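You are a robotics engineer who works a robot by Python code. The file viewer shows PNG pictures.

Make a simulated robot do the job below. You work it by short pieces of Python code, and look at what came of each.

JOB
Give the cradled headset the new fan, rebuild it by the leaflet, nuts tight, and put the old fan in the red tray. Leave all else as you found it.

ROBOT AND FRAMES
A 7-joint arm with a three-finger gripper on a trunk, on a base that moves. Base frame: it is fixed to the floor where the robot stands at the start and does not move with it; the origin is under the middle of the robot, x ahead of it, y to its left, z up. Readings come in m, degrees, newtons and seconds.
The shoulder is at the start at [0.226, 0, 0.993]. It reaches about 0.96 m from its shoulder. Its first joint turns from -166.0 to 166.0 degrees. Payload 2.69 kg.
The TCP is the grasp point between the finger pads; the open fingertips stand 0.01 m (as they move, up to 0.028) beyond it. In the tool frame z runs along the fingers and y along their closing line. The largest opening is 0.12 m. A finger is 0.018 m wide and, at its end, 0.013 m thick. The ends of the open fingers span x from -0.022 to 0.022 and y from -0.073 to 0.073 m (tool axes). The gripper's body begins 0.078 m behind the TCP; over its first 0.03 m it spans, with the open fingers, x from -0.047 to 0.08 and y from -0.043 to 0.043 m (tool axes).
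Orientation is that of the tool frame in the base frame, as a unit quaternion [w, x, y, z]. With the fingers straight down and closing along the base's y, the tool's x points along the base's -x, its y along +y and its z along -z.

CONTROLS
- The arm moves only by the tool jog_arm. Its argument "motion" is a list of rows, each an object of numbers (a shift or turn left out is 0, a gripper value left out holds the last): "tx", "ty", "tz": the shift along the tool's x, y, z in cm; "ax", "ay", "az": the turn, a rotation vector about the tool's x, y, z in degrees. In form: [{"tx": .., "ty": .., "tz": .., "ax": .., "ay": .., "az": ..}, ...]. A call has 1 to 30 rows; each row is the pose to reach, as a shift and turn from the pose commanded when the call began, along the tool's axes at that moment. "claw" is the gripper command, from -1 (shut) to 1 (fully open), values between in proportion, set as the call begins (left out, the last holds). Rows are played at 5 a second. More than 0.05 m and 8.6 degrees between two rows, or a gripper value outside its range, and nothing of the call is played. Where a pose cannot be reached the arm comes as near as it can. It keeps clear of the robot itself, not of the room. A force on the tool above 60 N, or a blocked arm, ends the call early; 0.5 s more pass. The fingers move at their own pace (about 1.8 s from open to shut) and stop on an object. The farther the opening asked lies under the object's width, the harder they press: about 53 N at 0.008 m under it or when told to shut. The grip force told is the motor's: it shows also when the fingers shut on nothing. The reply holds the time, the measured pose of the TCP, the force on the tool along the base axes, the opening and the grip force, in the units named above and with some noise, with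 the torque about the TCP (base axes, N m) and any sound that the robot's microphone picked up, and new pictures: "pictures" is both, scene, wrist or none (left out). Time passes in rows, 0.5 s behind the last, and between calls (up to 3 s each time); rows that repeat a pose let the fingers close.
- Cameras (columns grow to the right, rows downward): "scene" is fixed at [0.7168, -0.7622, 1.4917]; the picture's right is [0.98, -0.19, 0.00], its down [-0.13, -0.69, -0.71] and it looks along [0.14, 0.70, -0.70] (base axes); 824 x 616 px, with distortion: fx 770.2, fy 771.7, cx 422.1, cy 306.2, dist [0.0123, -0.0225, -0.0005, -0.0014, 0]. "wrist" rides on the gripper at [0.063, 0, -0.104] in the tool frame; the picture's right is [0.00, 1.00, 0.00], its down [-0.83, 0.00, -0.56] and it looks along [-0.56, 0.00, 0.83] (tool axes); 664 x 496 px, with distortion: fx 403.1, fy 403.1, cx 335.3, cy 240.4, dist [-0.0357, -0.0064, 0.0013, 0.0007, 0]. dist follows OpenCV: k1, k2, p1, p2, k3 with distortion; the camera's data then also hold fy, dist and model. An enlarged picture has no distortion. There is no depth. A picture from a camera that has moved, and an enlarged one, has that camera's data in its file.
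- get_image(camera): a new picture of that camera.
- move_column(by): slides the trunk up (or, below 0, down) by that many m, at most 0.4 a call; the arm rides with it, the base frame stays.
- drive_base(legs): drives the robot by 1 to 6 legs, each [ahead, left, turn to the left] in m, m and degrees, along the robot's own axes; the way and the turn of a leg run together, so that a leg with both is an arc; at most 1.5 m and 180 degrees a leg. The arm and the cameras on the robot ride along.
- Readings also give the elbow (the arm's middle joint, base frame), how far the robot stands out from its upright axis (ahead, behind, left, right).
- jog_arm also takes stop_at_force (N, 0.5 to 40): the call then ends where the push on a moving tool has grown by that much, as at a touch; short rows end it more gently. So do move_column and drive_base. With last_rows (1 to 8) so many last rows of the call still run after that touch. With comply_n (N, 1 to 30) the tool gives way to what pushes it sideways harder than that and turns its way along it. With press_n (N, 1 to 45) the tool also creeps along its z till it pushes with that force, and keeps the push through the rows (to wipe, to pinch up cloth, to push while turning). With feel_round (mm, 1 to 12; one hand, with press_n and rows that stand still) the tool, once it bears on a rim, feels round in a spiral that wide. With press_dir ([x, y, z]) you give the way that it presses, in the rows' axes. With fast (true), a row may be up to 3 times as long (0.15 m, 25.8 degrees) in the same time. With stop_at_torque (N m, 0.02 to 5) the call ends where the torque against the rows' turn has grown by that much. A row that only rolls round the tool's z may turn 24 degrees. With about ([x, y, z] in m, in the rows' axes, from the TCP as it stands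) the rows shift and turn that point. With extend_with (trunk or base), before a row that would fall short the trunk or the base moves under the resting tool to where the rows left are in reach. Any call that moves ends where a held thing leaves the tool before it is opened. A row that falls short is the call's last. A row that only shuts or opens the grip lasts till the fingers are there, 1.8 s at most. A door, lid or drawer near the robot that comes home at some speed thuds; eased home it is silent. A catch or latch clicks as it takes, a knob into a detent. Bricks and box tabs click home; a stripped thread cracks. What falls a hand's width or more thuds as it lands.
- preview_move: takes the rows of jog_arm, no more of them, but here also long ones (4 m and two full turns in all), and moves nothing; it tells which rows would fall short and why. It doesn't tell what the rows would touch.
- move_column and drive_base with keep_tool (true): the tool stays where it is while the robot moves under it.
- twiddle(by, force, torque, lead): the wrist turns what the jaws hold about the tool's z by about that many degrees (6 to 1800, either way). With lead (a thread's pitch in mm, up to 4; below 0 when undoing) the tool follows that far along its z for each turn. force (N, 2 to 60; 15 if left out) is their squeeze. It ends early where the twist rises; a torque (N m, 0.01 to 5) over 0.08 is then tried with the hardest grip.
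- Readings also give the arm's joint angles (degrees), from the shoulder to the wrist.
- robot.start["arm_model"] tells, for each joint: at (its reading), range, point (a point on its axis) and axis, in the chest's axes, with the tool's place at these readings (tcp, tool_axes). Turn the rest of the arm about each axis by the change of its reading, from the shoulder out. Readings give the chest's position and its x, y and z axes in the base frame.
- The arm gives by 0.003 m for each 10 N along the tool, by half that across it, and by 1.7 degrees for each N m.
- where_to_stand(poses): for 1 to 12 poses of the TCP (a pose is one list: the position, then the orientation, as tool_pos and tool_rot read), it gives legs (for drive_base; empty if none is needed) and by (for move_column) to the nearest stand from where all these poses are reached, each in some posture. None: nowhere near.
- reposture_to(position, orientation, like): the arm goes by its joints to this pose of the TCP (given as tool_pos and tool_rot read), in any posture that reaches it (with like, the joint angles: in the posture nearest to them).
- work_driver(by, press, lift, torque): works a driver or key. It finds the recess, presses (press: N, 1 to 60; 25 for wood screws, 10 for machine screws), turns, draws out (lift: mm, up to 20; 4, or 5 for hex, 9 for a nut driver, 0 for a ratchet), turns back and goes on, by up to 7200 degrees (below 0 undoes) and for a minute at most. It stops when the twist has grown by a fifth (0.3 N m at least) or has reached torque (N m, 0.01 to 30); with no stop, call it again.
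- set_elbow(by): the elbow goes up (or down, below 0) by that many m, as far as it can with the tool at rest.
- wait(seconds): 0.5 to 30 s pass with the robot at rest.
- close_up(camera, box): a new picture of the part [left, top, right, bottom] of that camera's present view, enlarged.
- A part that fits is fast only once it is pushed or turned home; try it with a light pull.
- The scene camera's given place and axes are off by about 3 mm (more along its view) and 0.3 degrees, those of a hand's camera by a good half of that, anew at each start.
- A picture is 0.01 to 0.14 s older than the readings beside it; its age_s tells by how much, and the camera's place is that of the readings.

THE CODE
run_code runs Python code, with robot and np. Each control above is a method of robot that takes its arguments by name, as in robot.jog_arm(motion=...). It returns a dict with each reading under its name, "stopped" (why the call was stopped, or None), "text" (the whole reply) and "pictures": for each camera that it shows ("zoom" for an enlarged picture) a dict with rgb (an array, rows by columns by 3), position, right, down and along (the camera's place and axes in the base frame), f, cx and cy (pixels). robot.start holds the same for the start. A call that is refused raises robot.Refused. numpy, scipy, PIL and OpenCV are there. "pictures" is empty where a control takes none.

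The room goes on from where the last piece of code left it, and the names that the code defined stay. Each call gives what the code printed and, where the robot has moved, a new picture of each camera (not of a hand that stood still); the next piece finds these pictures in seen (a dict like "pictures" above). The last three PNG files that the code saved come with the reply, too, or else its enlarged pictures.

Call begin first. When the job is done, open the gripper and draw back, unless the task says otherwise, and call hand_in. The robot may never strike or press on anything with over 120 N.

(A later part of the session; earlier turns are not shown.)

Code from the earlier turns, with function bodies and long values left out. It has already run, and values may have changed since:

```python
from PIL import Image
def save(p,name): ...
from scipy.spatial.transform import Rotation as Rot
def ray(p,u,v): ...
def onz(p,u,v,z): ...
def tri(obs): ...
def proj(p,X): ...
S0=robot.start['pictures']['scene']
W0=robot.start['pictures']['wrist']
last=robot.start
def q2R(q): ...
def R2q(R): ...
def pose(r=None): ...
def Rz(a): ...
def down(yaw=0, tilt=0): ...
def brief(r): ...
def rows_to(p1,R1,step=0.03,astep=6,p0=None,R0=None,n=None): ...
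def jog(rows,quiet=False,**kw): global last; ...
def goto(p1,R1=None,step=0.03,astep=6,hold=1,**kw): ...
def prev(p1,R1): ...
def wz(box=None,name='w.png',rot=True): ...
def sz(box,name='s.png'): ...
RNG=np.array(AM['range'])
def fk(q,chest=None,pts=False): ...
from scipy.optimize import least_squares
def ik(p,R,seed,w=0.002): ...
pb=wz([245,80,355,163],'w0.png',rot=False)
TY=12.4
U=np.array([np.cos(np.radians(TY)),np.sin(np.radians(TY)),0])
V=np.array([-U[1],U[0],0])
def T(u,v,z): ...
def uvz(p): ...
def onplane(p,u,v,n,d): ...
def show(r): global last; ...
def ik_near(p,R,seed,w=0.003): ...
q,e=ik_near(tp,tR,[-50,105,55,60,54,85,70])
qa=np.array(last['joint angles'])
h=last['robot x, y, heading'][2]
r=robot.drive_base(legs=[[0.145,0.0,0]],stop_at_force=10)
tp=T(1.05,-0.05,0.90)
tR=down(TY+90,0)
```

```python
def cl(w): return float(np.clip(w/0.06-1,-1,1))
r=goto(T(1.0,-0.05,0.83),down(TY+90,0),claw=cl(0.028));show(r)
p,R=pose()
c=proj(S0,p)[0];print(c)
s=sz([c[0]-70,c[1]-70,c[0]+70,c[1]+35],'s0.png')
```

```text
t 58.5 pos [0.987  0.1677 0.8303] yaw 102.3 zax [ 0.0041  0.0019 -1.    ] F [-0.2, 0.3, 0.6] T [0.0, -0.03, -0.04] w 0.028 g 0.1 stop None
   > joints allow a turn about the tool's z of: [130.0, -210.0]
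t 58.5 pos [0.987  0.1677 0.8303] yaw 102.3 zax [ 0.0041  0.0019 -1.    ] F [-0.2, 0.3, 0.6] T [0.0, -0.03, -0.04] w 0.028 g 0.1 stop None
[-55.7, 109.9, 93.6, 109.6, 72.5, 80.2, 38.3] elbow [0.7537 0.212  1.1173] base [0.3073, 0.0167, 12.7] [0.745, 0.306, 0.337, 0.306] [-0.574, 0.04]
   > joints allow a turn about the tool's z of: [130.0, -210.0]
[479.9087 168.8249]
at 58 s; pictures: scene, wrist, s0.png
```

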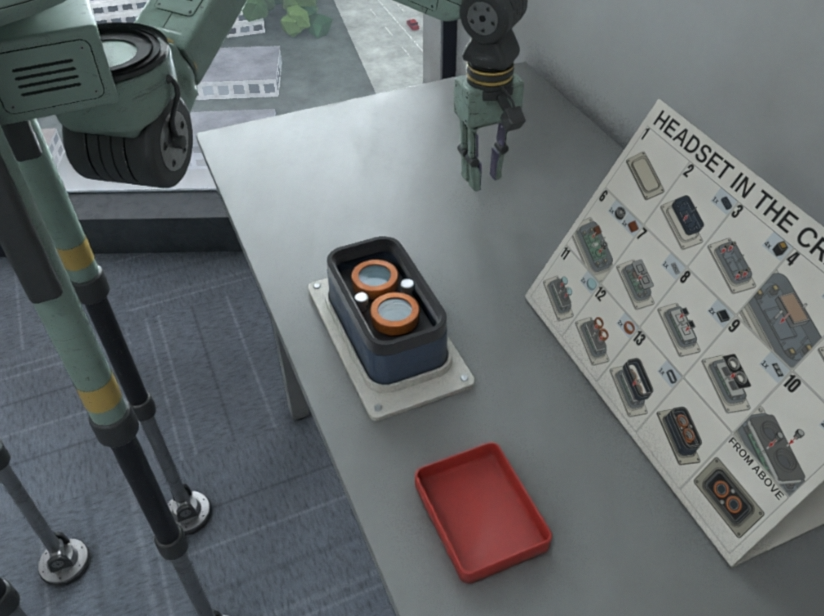

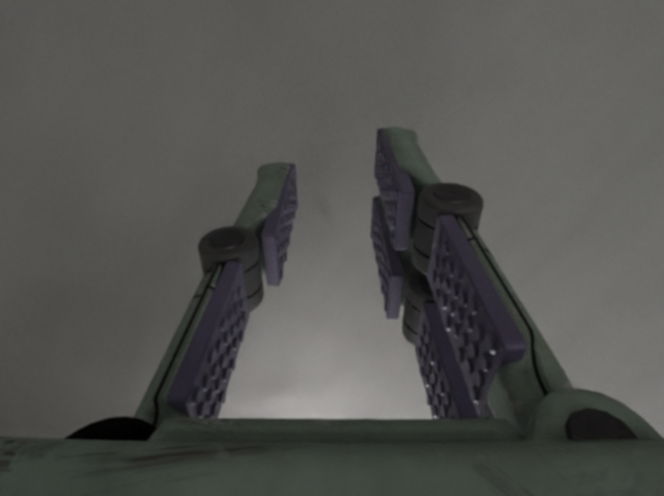

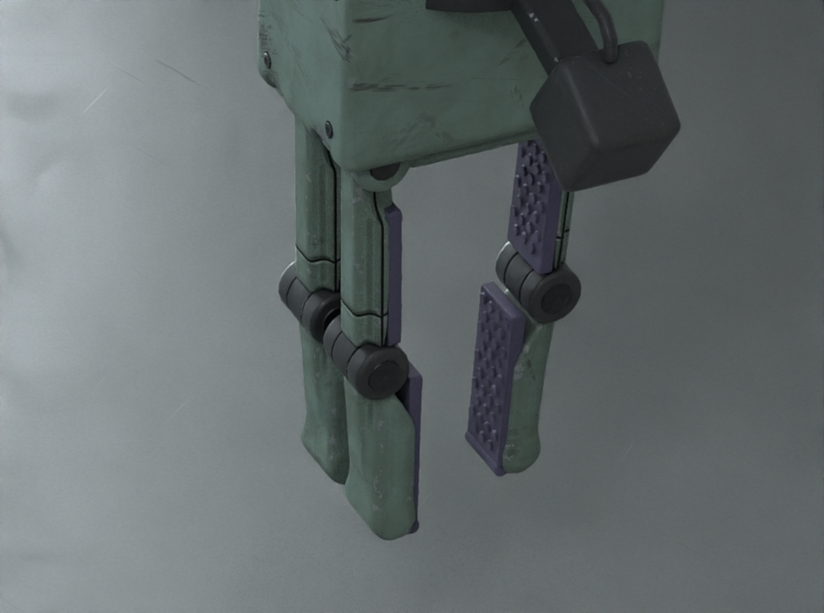

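```python
f1=wz([240,110,440,260],'w0.png',rot=False);f1p=pose()
p,R=pose()
r=goto(p-[0,0,0.025],R)
p,R=pose()
r=goto(p-[0,0,0.04],R,step=0.0015,hold=0,stop_at_force=3)
r=robot.wait(seconds=1);show(r)
```

```text
t 59.3 pos [0.9881 0.1678 0.8042] yaw 102.3 zax [ 0.0056  0.0006 -1.    ] F [-0.8, 0.5, 0.0] T [0.01, -0.04, -0.01] w 0.028 g 0.6 stop None
   > joints allow a turn about the tool's z of: [130.0, -210.0]
t 62.4 pos [0.9875 0.1669 0.7873] yaw 102.3 zax [ 0.0056  0.0006 -1.    ] F [-0.3, 1.3, -0.2] T [0.02, 0.01, -0.01] w 0.028 g 0.0 stop stopped in row 13: the force on the tool changed by as much as was asked; the commanded pose now lies on the row's line, as far along as the tool got
   > joints allow a turn about the tool's z of: [130.0, -210.0]
   > stopped in row 13: the force on the tool changed by as much as was asked; the commanded pose now lies on the row's line, as far along as the tool got
t 63.4 pos [0.9875 0.1669 0.7873] yaw 102.3 zax [ 0.0056  0.0006 -1.    ] F [-0.6, 0.3, 0.8] T [-0.01, 0.02, -0.01] w 0.028 g 0.0 stop None
[-54.8, 107.0, 97.7, 110.6, 76.6, 76.9, 36.9] elbow [0.7607 0.2119 1.0972] base [0.3074, 0.0167, 12.7] [0.744, 0.306, 0.338, 0.306] [-0.572, 0.041]
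   > mean force: [-0.01, -0.03, 0.0]
at 63 s; pictures: scene, wrist, w0.png
```

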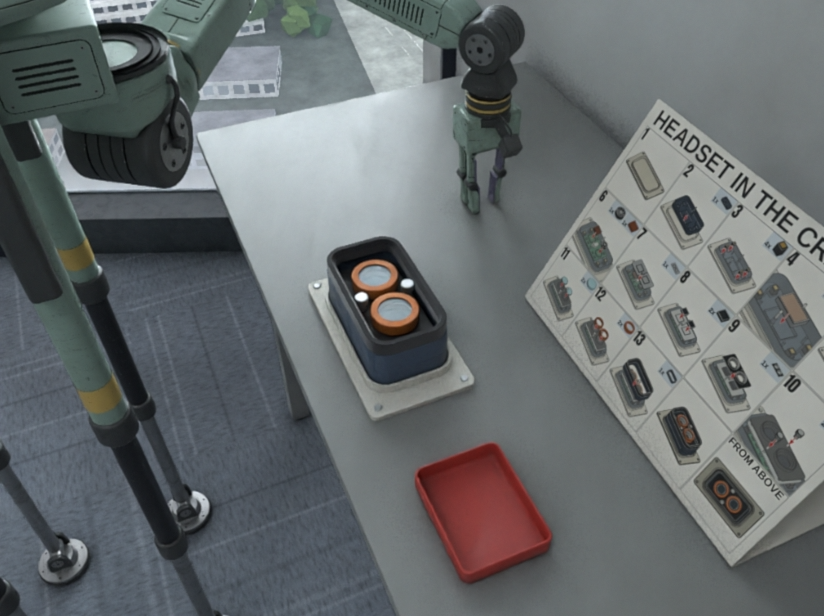

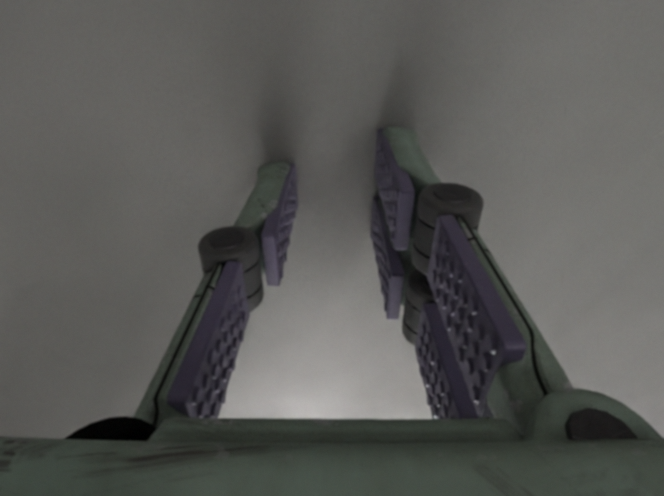

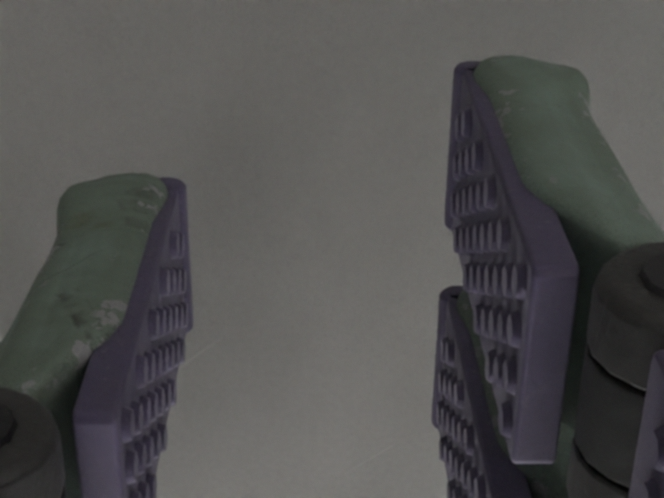

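```python
p,R=pose()
r=goto(p+[0,0,0.05],R)
def intool(pic,ps):
    p,R=ps
    q=dict(pic);q['position']=R.T@(np.array(pic['position'])-p)
    for k in ['right','down','along']: q[k]=R.T@np.array(pic[k])
    return q
ft=intool(f1,f1p);print({k:v for k,v in ft.items() if k!='rgb'})
for n,uv,y in [('s+',(186,182),-0.014),('s-',(192,328),-0.014),('p1+',(454,64),.014),('p1-',(446,224),.014),('p2+',(439,290),.014),('p2-',(432,422),.014)]:
    print(n,onplane(ft,*uv,np.array([0,1,0.]),y),onplane(ft,*uv,np.array([0,0,1.]),0.028))
for pic,ps in [(W0,pose(robot.start)),]:
    t=intool(pic,ps);print({k:v for k,v in t.items() if k!='rgb'})
```

```text
t 64.5 pos [0.9874 0.165  0.8368] yaw 102.3 zax [ 0.0056  0.0006 -1.    ] F [-0.4, -0.3, 0.9] T [0.01, 0.0, -0.03] w 0.028 g 0.1 stop None
   > joints allow a turn about the tool's z of: [130.0, -210.0]
{'position': array([ 0.0629, -0.0019, -0.1035]), 'right': array([ 0.0044,  1.    , -0.0003]), 'down': array([-0.8311,  0.0035, -0.5561]), 'along': array([-0.5562,  0.0026,  0.8311]), 'f': 1329.1, 'cx': 316.5, 'cy': 433.1, 'age_s': 0.052}
s+ [ 0.0128 -0.014   0.0139] [ 0.0068 -0.0154  0.028 ]
s- [-0.002  -0.014   0.0122] [-0.0109 -0.0157  0.028 ]
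p1+ [0.0136 0.014  0.046 ] [0.0195 0.0121 0.028 ]
p1- [-0.0052  0.014   0.0436] [0.0021 0.0123 0.028 ]
p2+ [-0.0158  0.014   0.0469] [-0.0059  0.012   0.028 ]
p2- [-0.0349  0.014   0.0454] [-0.0235  0.0121  0.028 ]
{'position': array([ 0.0638,  0.0007, -0.1042]), 'right': array([0.0054, 1.    , 0.0029]), 'down': array([-0.8318,  0.006 , -0.5552]), 'along': array([-0.5552,  0.0005,  0.8318]), 'f': 403.1, 'cx': 335.3, 'cy': 240.4, 'fy': 403.1, 'dist': array([-0.0357, -0.0064,  0.0013,  0.0007,  0.    ]), 'model': 'radial', 'age_s': 0.043}
at 64 s; pictures: scene, wrist
```

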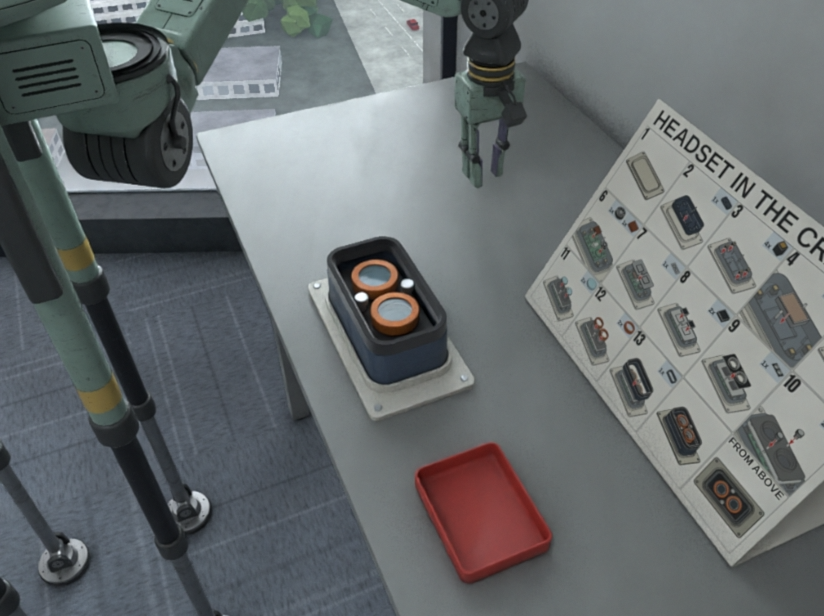

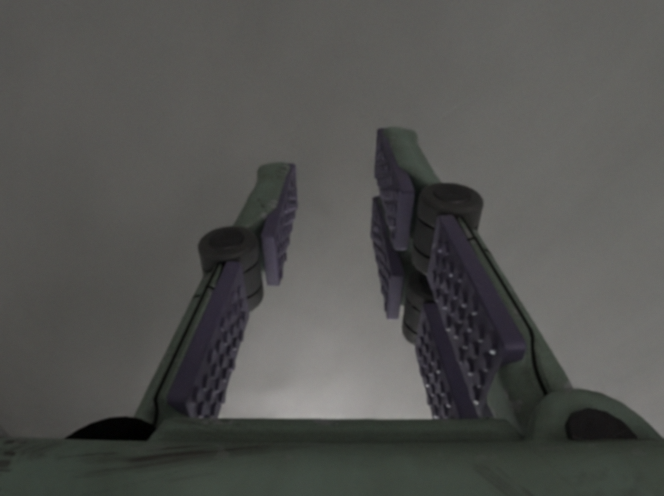

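```python
def camtool(r,pic):
    t=intool(pic,pose(r));return t['position'],t['right'],t['along']
for i in range(3):
    r=robot.get_image(camera='wrist');pic=r['pictures']['wrist']
    print(list(r.keys()))
    print(r.get('tool_pos'),r.get('tool_rot'),pic['position'],pic['along'])
for i in range(6):
    r=robot.jog_arm(motion=[dict(tx=0.5*(-1)**i if i>1 else 0)]*2,pictures='wrist');last=r;pic=r['pictures']['wrist']
    print(r['tool_pos'],r['tool_rot'],pic['position'],camtool(r,pic), fk(r['joint angles'])[0])
```

```text
['stopped', 'text', 'taken', 'pictures']
None None [1.0008 0.1031 0.9415] [-0.1176  0.5424 -0.8319]
['stopped', 'text', 'taken', 'pictures']
None None [1.0008 0.1031 0.9415] [-0.1176  0.5424 -0.8319]
['stopped', 'text', 'taken', 'pictures']
None None [1.0008 0.1031 0.9415] [-0.1176  0.5424 -0.8319]
[0.9874, 0.1651, 0.8367] [-0.002, 0.779, -0.627, 0.002] [1.0008 0.1032 0.9415] (array([ 0.0634, -0.0005, -0.1048]), array([ 0.0052,  0.9999, -0.001 ]), array([-0.5555,  0.0036,  0.8316])) [0.9882 0.1652 0.8373]
[0.9874, 0.1651, 0.8367] [-0.002, 0.779, -0.627, 0.002] [1.0008 0.1032 0.9414] (array([ 0.0634, -0.0004, -0.1047]), array([ 0.0052,  0.9999, -0.001 ]), array([-0.5555,  0.0036,  0.8316])) [0.9882 0.1652 0.8373]
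[0.9894, 0.1613, 0.8379] [-0.002, 0.779, -0.626, 0.002] [1.0018 0.0989 0.9427] (array([ 0.0637,  0.0007, -0.1048]), array([ 0.0015,  1.    , -0.0008]), array([-0.5566,  0.0015,  0.8308])) [0.9893 0.1605 0.838 ]
[0.9879, 0.1647, 0.8383] [-0.002, 0.779, -0.627, 0.002] [1.0008 0.1048 0.9425] (array([ 0.0613, -0.0004, -0.1042]), array([0.0029, 1.0001, 0.0001]), array([-0.5553,  0.0015,  0.8317])) [0.9886 0.1651 0.8382]
[0.9892, 0.1598, 0.839] [-0.002, 0.779, -0.627, 0.002] [1.0025 0.0995 0.942 ] (array([ 0.0618, -0.0007, -0.103 ]), array([ 0.0037,  1.    , -0.0006]), array([-0.5572,  0.0025,  0.8304])) [0.9886 0.1607 0.8378]
[0.9879, 0.1655, 0.8388] [-0.002, 0.779, -0.627, 0.002] [0.9997 0.104  0.9418] (array([ 0.0627,  0.001 , -0.103 ]), array([ 0.0037,  1.    , -0.0012]), array([-0.5558,  0.0031,  0.8313])) [0.9885 0.1657 0.8381]
at 68 s; pictures: scene, wrist
```

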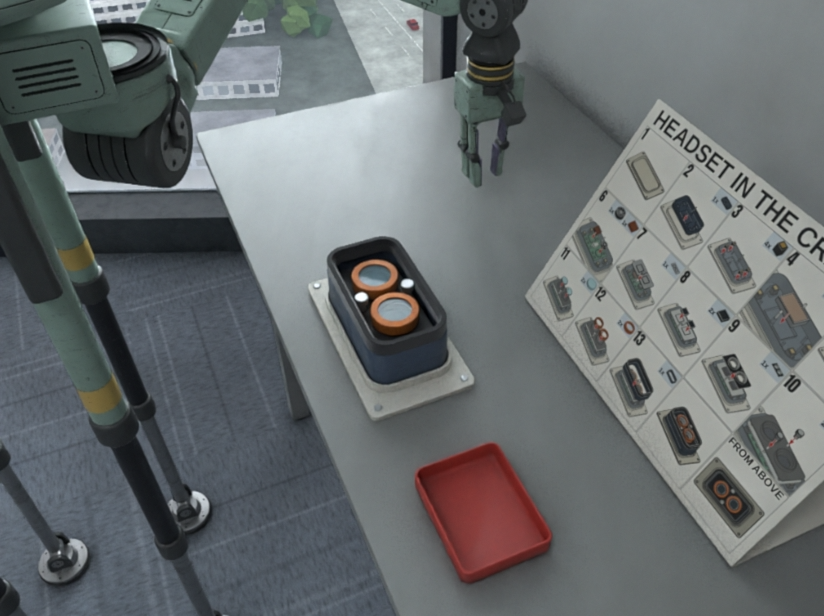

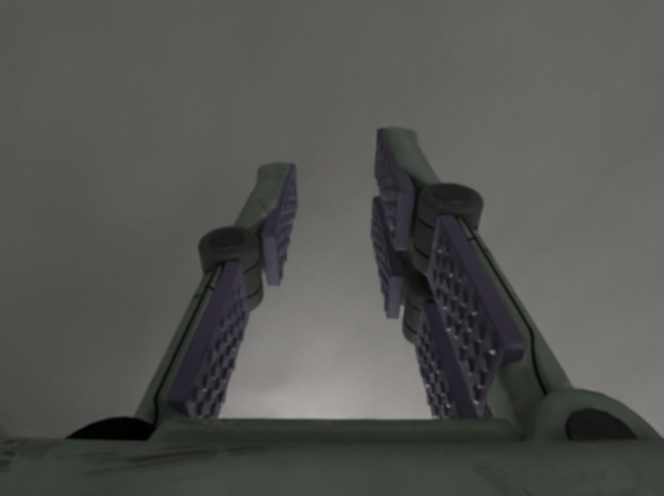

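```python
CAMP=np.array([0.063,0,-0.104]);CAMR=np.array([[0.004,1,0],[-0.8312,0.0035,-0.556],[-0.556,0.0025,0.8312]]).T
def orth(M):
    u,s,vt=np.linalg.svd(M);return u@vt
CAMR=orth(CAMR)
def meas(r):
    p,R=pose(r);R=orth(R)
    pic=r.get('pictures',{}).get('wrist')
    if pic is not None:
        Rc=orth(np.array([pic['right'],pic['down'],pic['along']]).T)@CAMR.T
        R=orth(R+Rc);pc=np.array(pic['position'])-R@CAMP;p=(p+pc)/2
    return p,R
cmd=list(meas(last))
LOG=[]
def other(r):
    return [l for l in r['text'].split('\n') if l.strip() and not any(l.startswith(k) for k in ['time','tool_pos','tool_rot','contact_force','wrist_torque','width','grip_force','joint angles','elbow','trunk travel','robot x','stands out','chest','joints allow','stopped in'])]
def ang(R):
    return np.degrees(np.arctan2(-R[0,1],R[1,1]))-TY
def rep(r,tag=''):
    p,R=meas(r)
    F=r.get('mean force',None)
    print(tag,'t%.0f'%r['time'],'uvz',uvz(p),'yaw %.1f'%ang(R),'z',uvz(R[:,2]).round(3),'F',uvz(r['contact_force']).round(1),'T',uvz(r['wrist_torque']).round(2),'w',r['width'],'g',r['grip_force'],'|',(r['stopped'] or '')[:70],other(r))
GAIN=0.2
def play(rows,quiet=False,gain=None,**kw):
    global last,cmd
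    kw.setdefault('pictures','wrist')
    r=robot.jog_arm(motion=rows,**kw);last=r
    m=meas(r)
    special=r['stopped'] or 'out of reach' in r['text'] or any(k in kw for k in ['comply_n','press_n','about'])
    if special: cmd=list(m)
    else:
        w=rows[-1];p0,R0=cmd
        p=p0+R0@np.array([w.get('tx',0),w.get('ty',0),w.get('tz',0)])/100
        R=R0@Rot.from_rotvec([w.get('ax',0),w.get('ay',0),w.get('az',0)],degrees=True).as_matrix()
        LOG.append((m[0]-p,Rot.from_matrix(m[1]@R.T).as_rotvec(degrees=True)))
        g=GAIN if gain is None else gain
        if np.linalg.norm(r['contact_force'])>2.5: g=0
        cmd=[p+g*(m[0]-p),Rot.from_rotvec(g*Rot.from_matrix(m[1]@R.T).as_rotvec()).as_matrix()@R]
    if not quiet: rep(r)
    return r
def go(p1=None,R1=None,step=0.03,astep=6,hold=1,**kw):
    p1=cmd[0].copy() if p1 is None else np.array(p1,float)
    R1=cmd[1].copy() if R1 is None else R1
    while True:
        rows=rows_to(p1,R1,step,astep,p0=cmd[0],R0=cmd[1])
        if len(rows)+hold>30:
            r=play(rows[:28],**kw)
            if r['stopped'] or 'out of reach' in r['text']: return r
            continue
        return play(rows+[rows[-1]]*hold,**kw)
def rel(du=0,dv=0,dz=0,**kw):
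    kw.setdefault('gain',0)
    return go(cmd[0]+T(du,dv,dz),**kw)
def dn(yaw=0,tilt=0,roll=0): return down(TY+yaw,tilt)@Rz(roll)
def pv(p1,R1):
    r=robot.preview_move(motion=rows_to(p1,R1,n=10,p0=cmd[0],R0=cmd[1]));print(r['text'])
# clearance of arm line to leaflet plate and wall
LP=np.array([T(0.963+0.153*s,v,0.76+0.27*s) for s in np.linspace(0,1,28) for v in np.linspace(-0.685,-0.258,40)])
def clear(q=None):
    a,B,P=fk(last['joint angles'] if q is None else q,pts=True)
    out={}
    for n,(x,y) in dict(upper=(P[1],P[3]),fore=(P[4],P[5]),wrist=(P[5],a-0.078*B[:,2])).items():
        pts=np.linspace(x,y,15)
        out[n]=(round(float(np.min(np.linalg.norm(pts[:,None]-LP[None],axis=2))),3),round(float(1.283-(pts@U).max()),3),round(float(pts[:,2].min()-0.76),3))
    print('elbow',uvz(P[3]),'wrist',uvz(P[5]),'(leaflet,wall,table)',out)
go(T(1.12,-0.12,0.88),dn(94,52),claw=cl(0.05));clear();print(last['joint angles'])
tp=T(1.196,-0.385,0.785);tR=dn(94,52)
pv(tp,tR)
q,e=ik_near(tp,tR,last['joint angles']);print(q,e);clear(q)
```

```text
t70 uvz [ 1.1217 -0.1201  0.8792] yaw 93.9 z [ 0.054 -0.787 -0.615] F [ 0.2 -0.9  0.3] T [0.02 0.01 0.02] w 0.0499 g 0.1 |  []
elbow [0.7829 0.2092 0.9616] wrist [1.1093 0.0662 1.0237] (leaflet,wall,table) {'upper': (0.503, 0.5, 0.202), 'fore': (0.324, 0.174, 0.218), 'wrist': (0.207, 0.165, 0.167)}
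[-51.5, 83.6, 78.2, 82.2, 54.1, 71.9, 59.9]
every row is in reach
[-14.5347  79.9769  82.7106  55.247   59.8476  56.9146  59.0707] 5.841440433273297e-06
elbow [0.8854 0.0054 0.9363] wrist [ 1.1831 -0.1999  0.9299] (leaflet,wall,table) {'upper': (0.305, 0.398, 0.176), 'fore': (0.117, 0.1, 0.169), 'wrist': (0.122, 0.091, 0.073)}
at 70 s; pictures: scene, wrist
```

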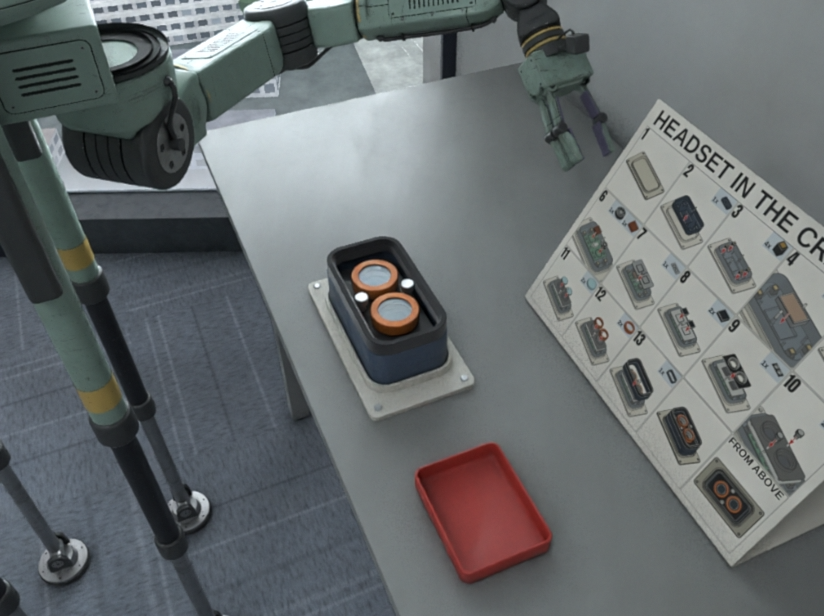

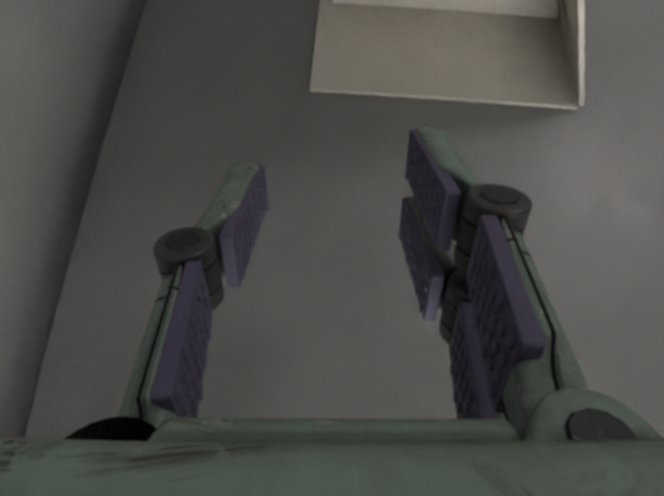

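```python
for th in [35,40,45]:
    q,e=ik_near(T(1.196,-0.388,0.785),dn(91,th),last['joint angles']);print(th,q.round(0),e);clear(q)
go(T(1.195,-0.18,0.86),dn(91,52))
go(T(1.195,-0.31,0.84),dn(91,52),stop_at_force=6,step=0.01);clear()
Wc=last['pictures']['wrist']
```

```text
35 [-6. 88. 88. 45. 65. 68. 55.] 1.1964758794226055e-05
elbow [ 0.8942 -0.0502  0.9814] wrist [ 1.1937 -0.253   0.9778] (leaflet,wall,table) {'upper': (0.268, 0.389, 0.221), 'fore': (0.068, 0.089, 0.218), 'wrist': (0.094, 0.088, 0.089)}
40 [-8. 86. 86. 48. 63. 65. 57.] 1.0316028406472242e-05
elbow [ 0.8932 -0.0349  0.9699] wrist [ 1.1934 -0.2367  0.9653] (leaflet,wall,table) {'upper': (0.277, 0.39, 0.21), 'fore': (0.084, 0.09, 0.205), 'wrist': (0.102, 0.088, 0.085)}
45 [-10.  83.  84.  49.  61.  63.  59.] 9.272585965391662e-06
elbow [ 0.8914 -0.0222  0.957 ] wrist [ 1.1932 -0.2215  0.9514] (leaflet,wall,table) {'upper': (0.285, 0.392, 0.197), 'fore': (0.099, 0.09, 0.191), 'wrist': (0.112, 0.088, 0.08)}
 t72 uvz [ 1.1963 -0.1777  0.86  ] yaw 90.8 z [ 0.008 -0.787 -0.616] F [-0.4  0.2 -0.3] T [ 0.01 -0.01 -0.02] w 0.0499 g 0.0 |  []
 t77 uvz [ 1.1957 -0.3076  0.8385] yaw 91.0 z [ 0.011 -0.787 -0.617] F [-0.2 -0.6 -0.2] T [ 0.01  0.03 -0.01] w 0.0499 g 0.1 |  []
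elbow [0.8777 0.0521 0.9584] wrist [ 1.1934 -0.1227  0.9835] (leaflet,wall,table) {'upper': (0.355, 0.405, 0.198), 'fore': (0.163, 0.09, 0.202), 'wrist': (0.134, 0.088, 0.126)}
at 77 s; pictures: scene, wrist
```

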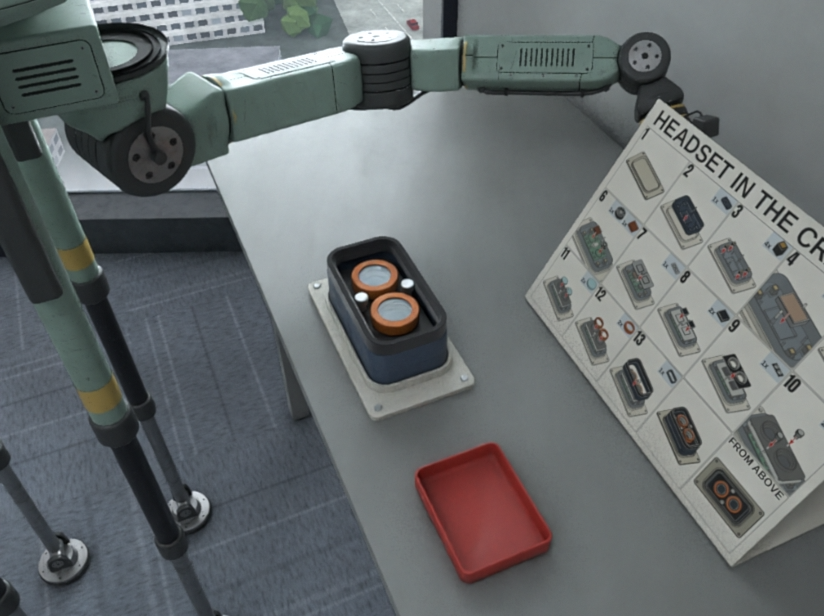

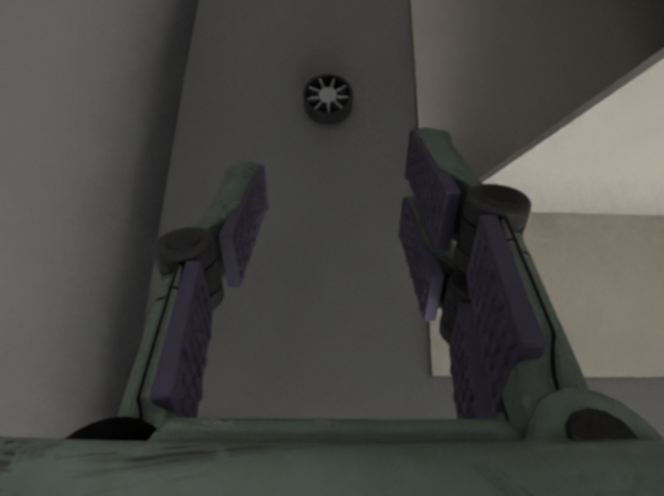

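```python
from PIL import ImageDraw
def circ(c,r,n=60,ax=None):
    t=np.linspace(0,2*np.pi,n+1)
    return np.array(c)+r*(np.cos(t)[:,None]*U+np.sin(t)[:,None]*V)
def view(pic,name,curves=(),pts=(),gamma=1.0,scale=1,rot=False):
    a=np.asarray(pic['rgb']).astype(float)/255
    a=(np.clip(a,0,1)**gamma*255).astype(np.uint8)
    im=Image.fromarray(a)
    if scale!=1: im=im.resize((int(im.width*scale),int(im.height*scale)),Image.BICUBIC)
    d=ImageDraw.Draw(im);cols=['red','lime','cyan','yellow','magenta','orange','white']
    for i,c in enumerate(curves):
        q=(proj(pic,c)+0.5)*scale-0.5
        d.line([tuple(x) for x in q],fill=cols[i%7],width=1)
    for i,c in enumerate(pts):
        x,y=(proj(pic,c)[0]+0.5)*scale-0.5
        d.line([(x-5,y),(x+5,y)],fill=cols[i%7]);d.line([(x,y-5),(x,y+5)],fill=cols[i%7])
    if rot: im=im.rotate(180)
    im.save(name)
def zoom(cam,c,half,asp=0.747):
    pic=robot.get_image(camera=cam)['pictures'][cam]
    H,W=pic['rgb'].shape[:2]
    if len(c)==3: c=proj(pic,c)[0]
    hx,hy=half,half*asp
    x=float(np.clip(c[0],hx,W-hx));y=float(np.clip(c[1],hy,H-hy))
    return robot.close_up(camera=cam,box=[int(round(x-hx)),int(round(y-hy)),int(round(x+hx)),int(round(y+hy))])['pictures']['zoom']
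zt=0.759
pc=zoom('wrist',(328,98),56);view(pc,'w0.png',gamma=0.55)
print(tri([(pb,321,239),(Wc,327.5,94.5)]))
```

```text
(array([ 1.2608, -0.1424,  0.7671]), [0.07, 0.07])
at 77 s; pictures: w0.png
```

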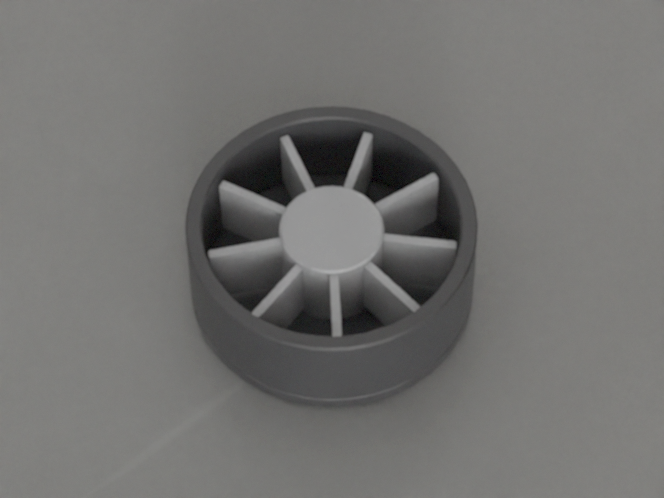

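```python
def fitcirc(pic,pts,z):
    P=np.array([uvz(onz(pic,*p,z))[:2] for p in pts])
    A=np.c_[2*P,np.ones(len(P))];s=np.linalg.lstsq(A,(P**2).sum(1),rcond=None)[0]
    return s[:2],np.sqrt(s[2]+s[:2]@s[:2])
for z in [0.769,0.771,0.773]:
    c,r_=fitcirc(pc,[(186,228),(478,228),(332,107),(332,350)],z)
    b=onplane(pc,332,407,V,c[1]+r_)
    print(z,c,2*r_,uvz(b))
c,r_=fitcirc(pc,[(186,228),(478,228),(332,107),(332,350)],0.771)
FAN=T(c[0],c[1],0.771)
view(pc,'w0.png',curves=[circ(FAN,r_),circ(FAN-[0,0,0.012],r_)],gamma=0.55)
```

```text
0.769 [ 1.2005 -0.4089] 0.027166594152300962 [ 1.2002 -0.3953  0.7601]
0.771 [ 1.2004 -0.4073] 0.026869529153427395 [ 1.2002 -0.3938  0.7622]
0.773 [ 1.2003 -0.4057] 0.026572464154457517 [ 1.2001 -0.3924  0.7643]
at 77 s; pictures: w0.png
```

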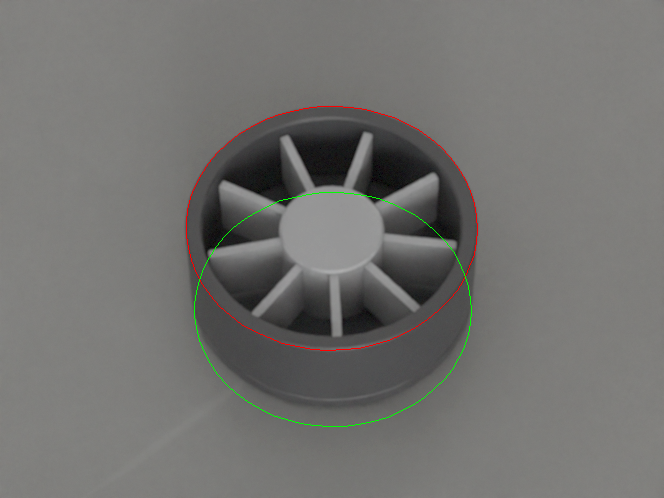

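```python
FAN=T(1.2005,-0.4085,0.769)
Rg=dn(90,38,-14);print(uvz(Rg[:,0]),uvz(Rg[:,1]),uvz(Rg[:,2]))
aim=np.array([-0.009,0,0.0265])
pg=T(1.2005,-0.4085,zt+0.007)-Rg@aim
print(uvz(pg))
q,e=ik_near(pg,Rg,last['joint angles']);print(q.round(0),e);clear(q)
pv(pg,Rg)
go(pg+T(0,0.04,0.035),Rg,claw=cl(0.042),step=0.008,astep=3,stop_at_force=5);clear()
go(pg+T(0,0.0,0.018),Rg,step=0.005,astep=3,stop_at_force=4);clear()
pc=zoom('wrist',(335,190),110)
c=cmd[0]+cmd[1]@aim
view(pc,'w0.png',curves=[circ(FAN,0.0135),np.array([c,c-[0,0,0.015]])],gamma=0.6)
```

```text
[ 0.2419 -0.7646  0.5974] [-0.9703 -0.1906  0.1489] [-0.     -0.6157 -0.788 ]
[ 1.2027 -0.3991  0.7923]
[-3. 87. 87. 40. 62. 68. 45.] 5.3989081056305594e-06
elbow [ 0.8936 -0.0662  0.9805] wrist [ 1.2027 -0.2541  0.9777] (leaflet,wall,table) {'upper': (0.256, 0.389, 0.221), 'fore': (0.069, 0.08, 0.218), 'wrist': (0.101, 0.08, 0.094)}
every row is in reach
 t80 uvz [ 1.2031 -0.3584  0.8266] yaw 101.4 z [ 0.001 -0.616 -0.788] F [ 0.1 -0.5 -0.9] T [ 0.01 -0.01 -0.02] w 0.0421 g 0.1 |  []
elbow [ 0.8936 -0.0277  0.9978] wrist [ 1.2032 -0.2143  1.0114] (leaflet,wall,table) {'upper': (0.291, 0.389, 0.235), 'fore': (0.09, 0.08, 0.241), 'wrist': (0.099, 0.08, 0.127)}
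 t82 uvz [ 1.202  -0.3981  0.8084] yaw 101.4 z [ 0.001 -0.616 -0.788] F [ 0.   0.1 -0.5] T [-0.   -0.01  0.  ] w 0.0421 g 0.3 |  []
elbow [ 0.8939 -0.0662  0.9894] wrist [ 1.2028 -0.2545  0.9936] (leaflet,wall,table) {'upper': (0.258, 0.389, 0.229), 'fore': (0.065, 0.08, 0.23), 'wrist': (0.094, 0.08, 0.11)}
at 82 s; pictures: scene, wrist, w0.png
```

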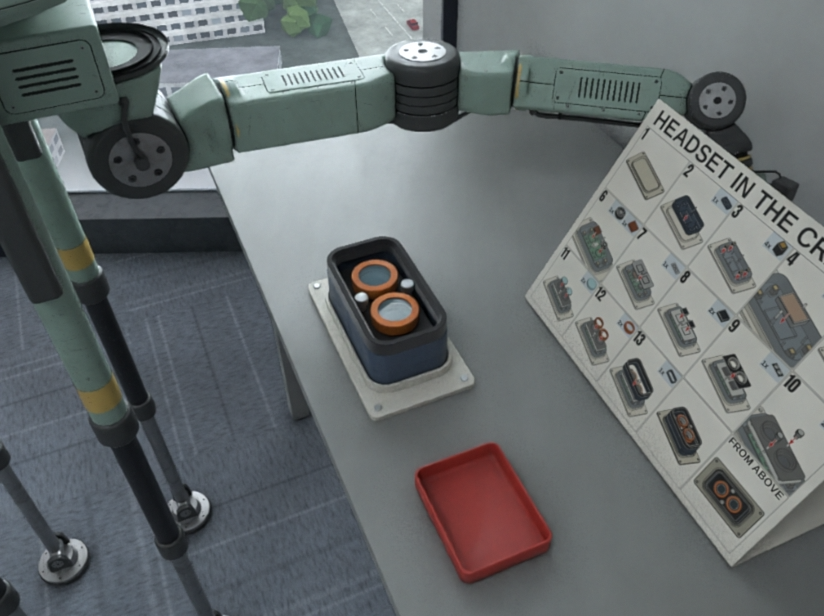

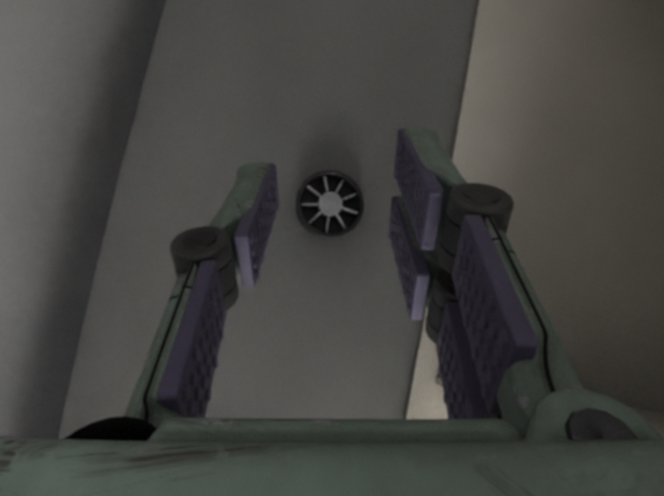

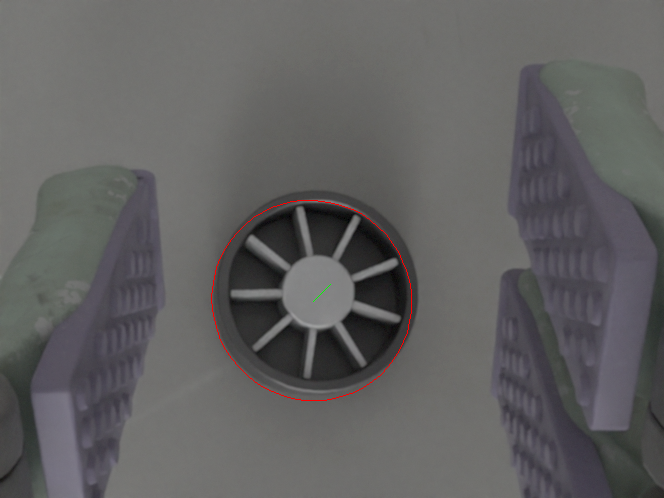

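```python
rel(0,-0.003,-0.008,step=0.004)
rel(0,0,-0.015,step=0.001,hold=0,stop_at_force=2.5);clear()
pc=zoom('wrist',(335,190),110)
view(pc,'w0.png',gamma=0.6)
```

```text
t83 uvz [ 1.2045 -0.4017  0.7999] yaw 101.4 z [ 0.001 -0.616 -0.787] F [ 0.9  0.  -0.2] T [0.   0.01 0.01] w 0.0421 g 0.4 |  []
 t86 uvz [ 1.2023 -0.4009  0.7921] yaw 101.4 z [ 0.001 -0.616 -0.788] F [ 0.4 -0.4  0.4] T [ 0.03 -0.03  0.02] w 0.0421 g 0.0 | stopped in row 11: the force on the tool changed by as much as was ask []
elbow [ 0.8936 -0.0688  0.9811] wrist [ 1.2027 -0.2565  0.9773] (leaflet,wall,table) {'upper': (0.254, 0.389, 0.221), 'fore': (0.067, 0.08, 0.217), 'wrist': (0.101, 0.08, 0.093)}
at 86 s; pictures: scene, wrist, w0.png
```

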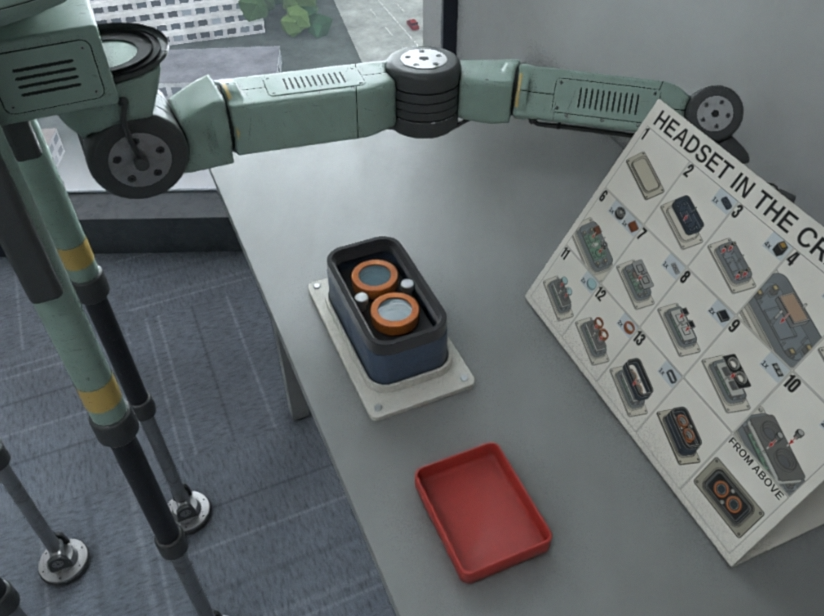

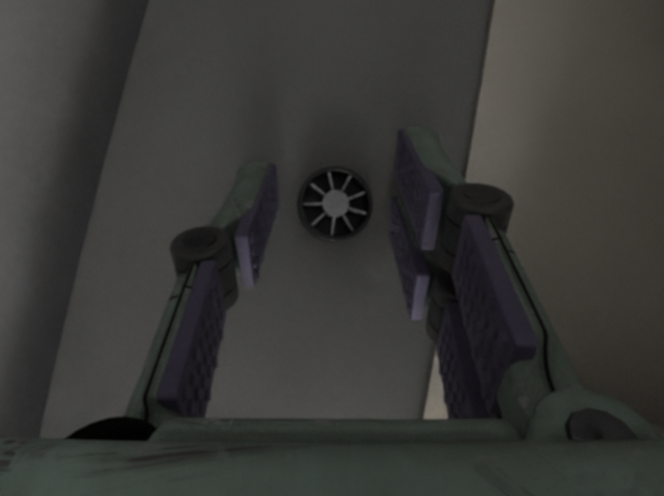

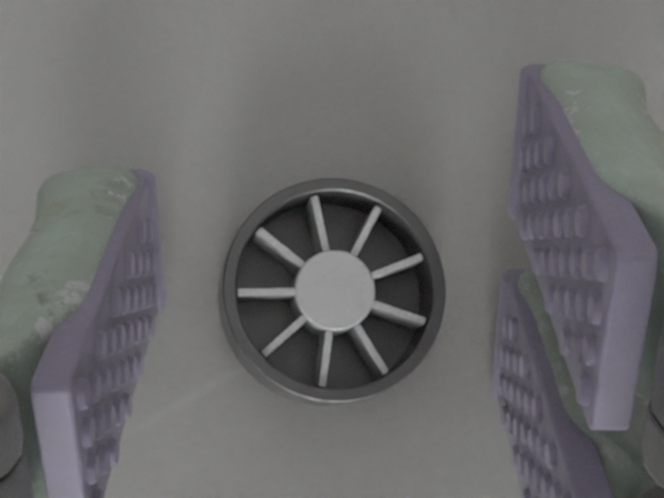

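```python
rel(0,-0.002,0.0008)
r=play([{}]*5,claw=cl(0.0245))
pc=zoom('wrist',(335,190),110)
view(pc,'w0.png',gamma=0.6)
```

```text
t86 uvz [ 1.2028 -0.4033  0.7919] yaw 101.4 z [ 0.    -0.615 -0.789] F [-0.5  0.8  1.3] T [-0.03 -0.03  0.  ] w 0.0421 g 0.1 |  []
 t88 uvz [ 1.2025 -0.4032  0.7927] yaw 101.4 z [-0.    -0.617 -0.787] F [-1.   0.2  2.8] T [-0.02  0.05  0.03] w 0.0274 g 13.9 |  ['mean force: [-0.7, -0.12, 1.47]']
at 88 s; pictures: scene, wrist, w0.png
```

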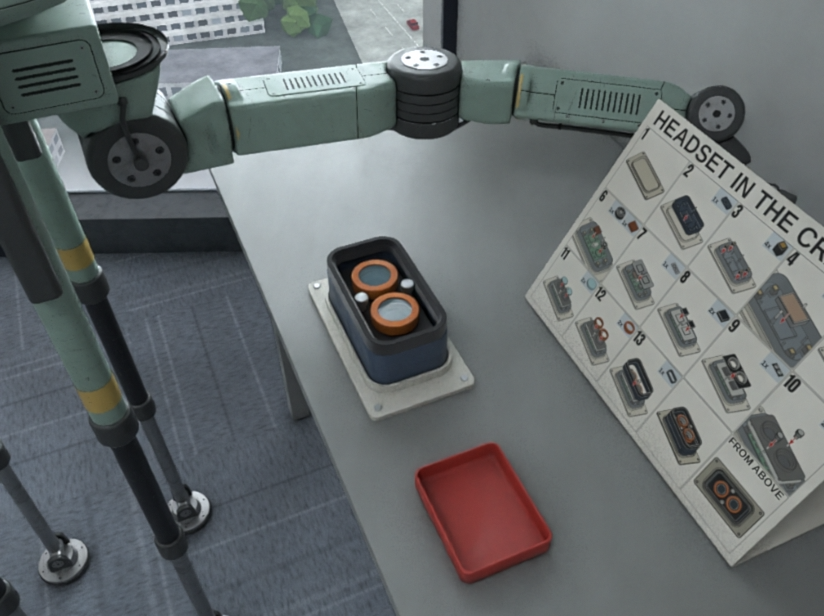

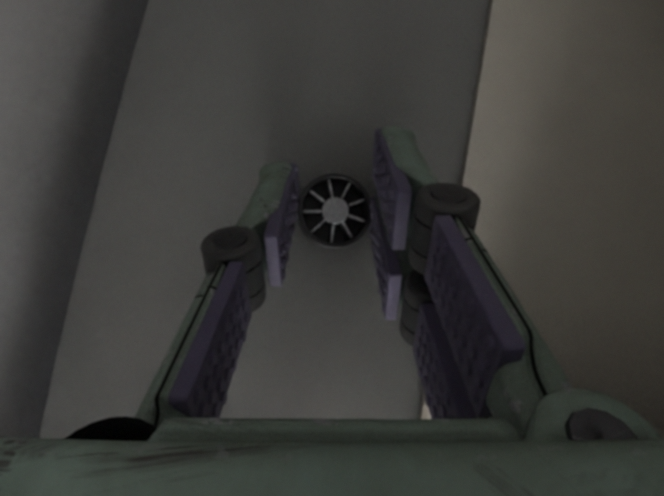

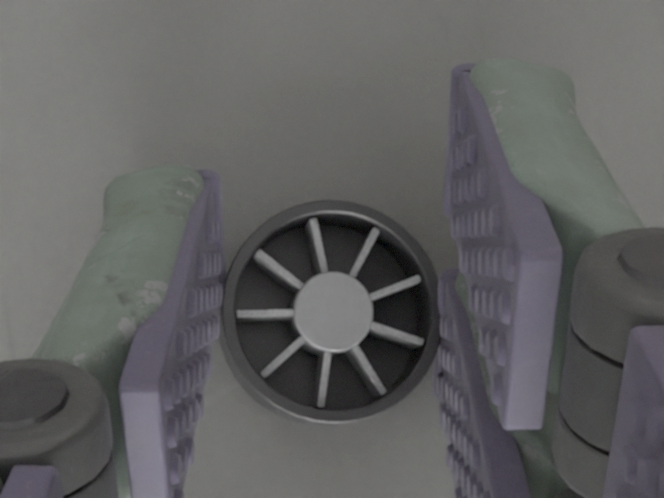

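```python
rel(0,0,0.005,step=0.002)
rel(0,0.06,0.002,step=0.01)
pc=zoom('wrist',(335,190),110)
view(pc,'w0.png',gamma=0.6)
```

```text
t89 uvz [ 1.2027 -0.403   0.7971] yaw 101.4 z [ 0.002 -0.615 -0.789] F [ 0.2 -0.2 -0.2] T [ 0.02  0.02 -0.01] w 0.0274 g 13.6 |  []
 t91 uvz [ 1.203  -0.3436  0.7983] yaw 101.4 z [ 0.002 -0.616 -0.788] F [0.7 0.1 0.3] T [0.01 0.02 0.03] w 0.0274 g 14.0 |  []
at 91 s; pictures: scene, wrist, w0.png
```

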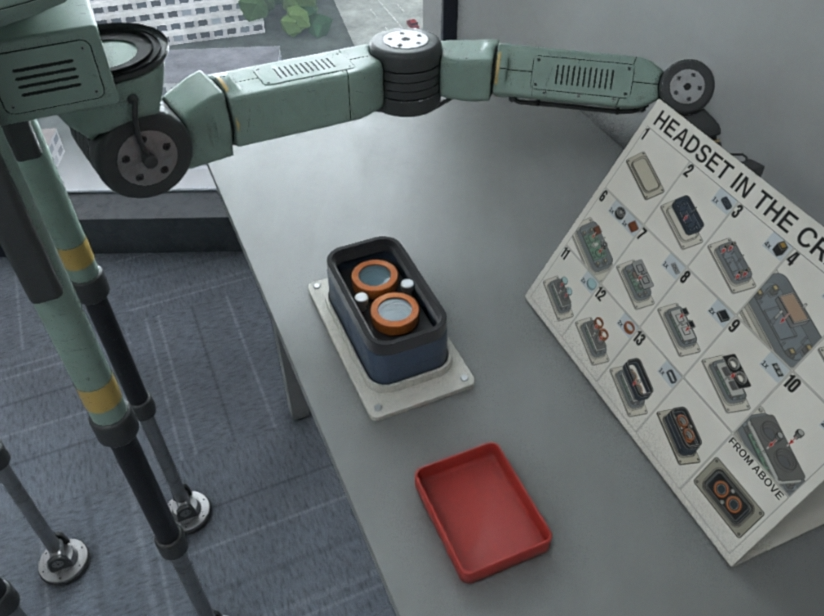

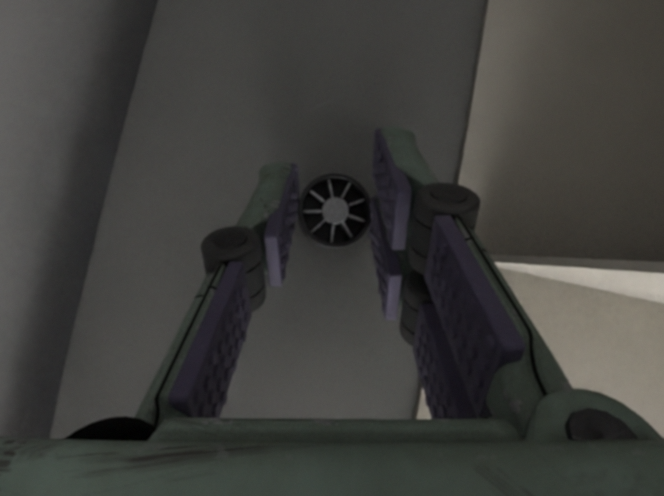

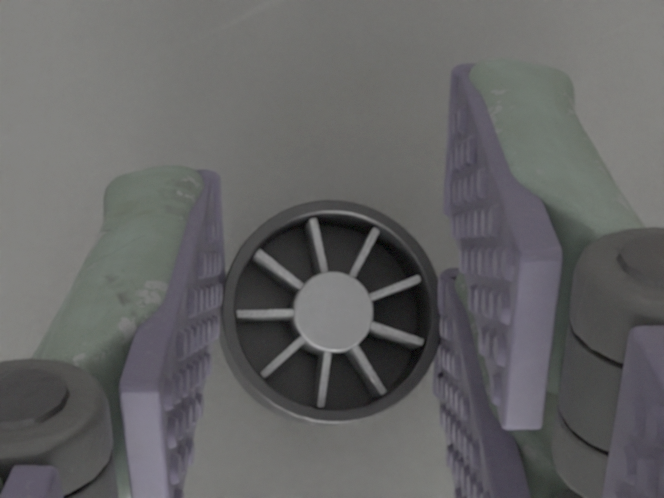

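```python
rel(0,0.15,0.008,step=0.015);clear()
tp=T(0.89,0.09,0.806)
pv(tp,cmd[1])
go(tp,step=0.02);clear()
rel(0,0,-0.008,step=0.004)
rel(0,0,-0.012,step=0.001,hold=0,stop_at_force=2)
pc=zoom('wrist',(335,190),110)
view(pc,'w0.png',gamma=0.6)
```

```text
t93 uvz [ 1.2045 -0.1939  0.8082] yaw 101.4 z [ 0.003 -0.615 -0.788] F [-0.4 -0.7 -0.3] T [-0.01  0.01  0.01] w 0.0274 g 13.6 |  []
elbow [0.8679 0.0851 0.9811] wrist [ 1.2038 -0.0488  0.9924] (leaflet,wall,table) {'upper': (0.393, 0.415, 0.221), 'fore': (0.23, 0.079, 0.223), 'wrist': (0.192, 0.079, 0.109)}
every row is in reach
 t98 uvz [0.8922 0.0916 0.8073] yaw 101.4 z [ 0.002 -0.616 -0.788] F [-0.4 -0.1 -0.2] T [-0.01  0.    0.02] w 0.0274 g 13.8 |  []
elbow [0.5394 0.3097 0.9608] wrist [0.8922 0.2362 0.9923] (leaflet,wall,table) {'upper': (0.535, 0.744, 0.201), 'fore': (0.525, 0.391, 0.209), 'wrist': (0.413, 0.391, 0.108)}
 t99 uvz [0.8917 0.0899 0.7988] yaw 101.4 z [ 0.    -0.615 -0.788] F [-0.3 -0.5  0.2] T [0. 0. 0.] w 0.0274 g 13.6 |  []
 t102 uvz [0.8924 0.0903 0.7924] yaw 101.4 z [ 0.    -0.615 -0.788] F [ 0.  -0.3  0.5] T [ 0.02 -0.    0.  ] w 0.0274 g 13.7 | stopped in row 9: the force on the tool changed by as much as was aske []
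at 101 s; pictures: scene, wrist, w0.png
```

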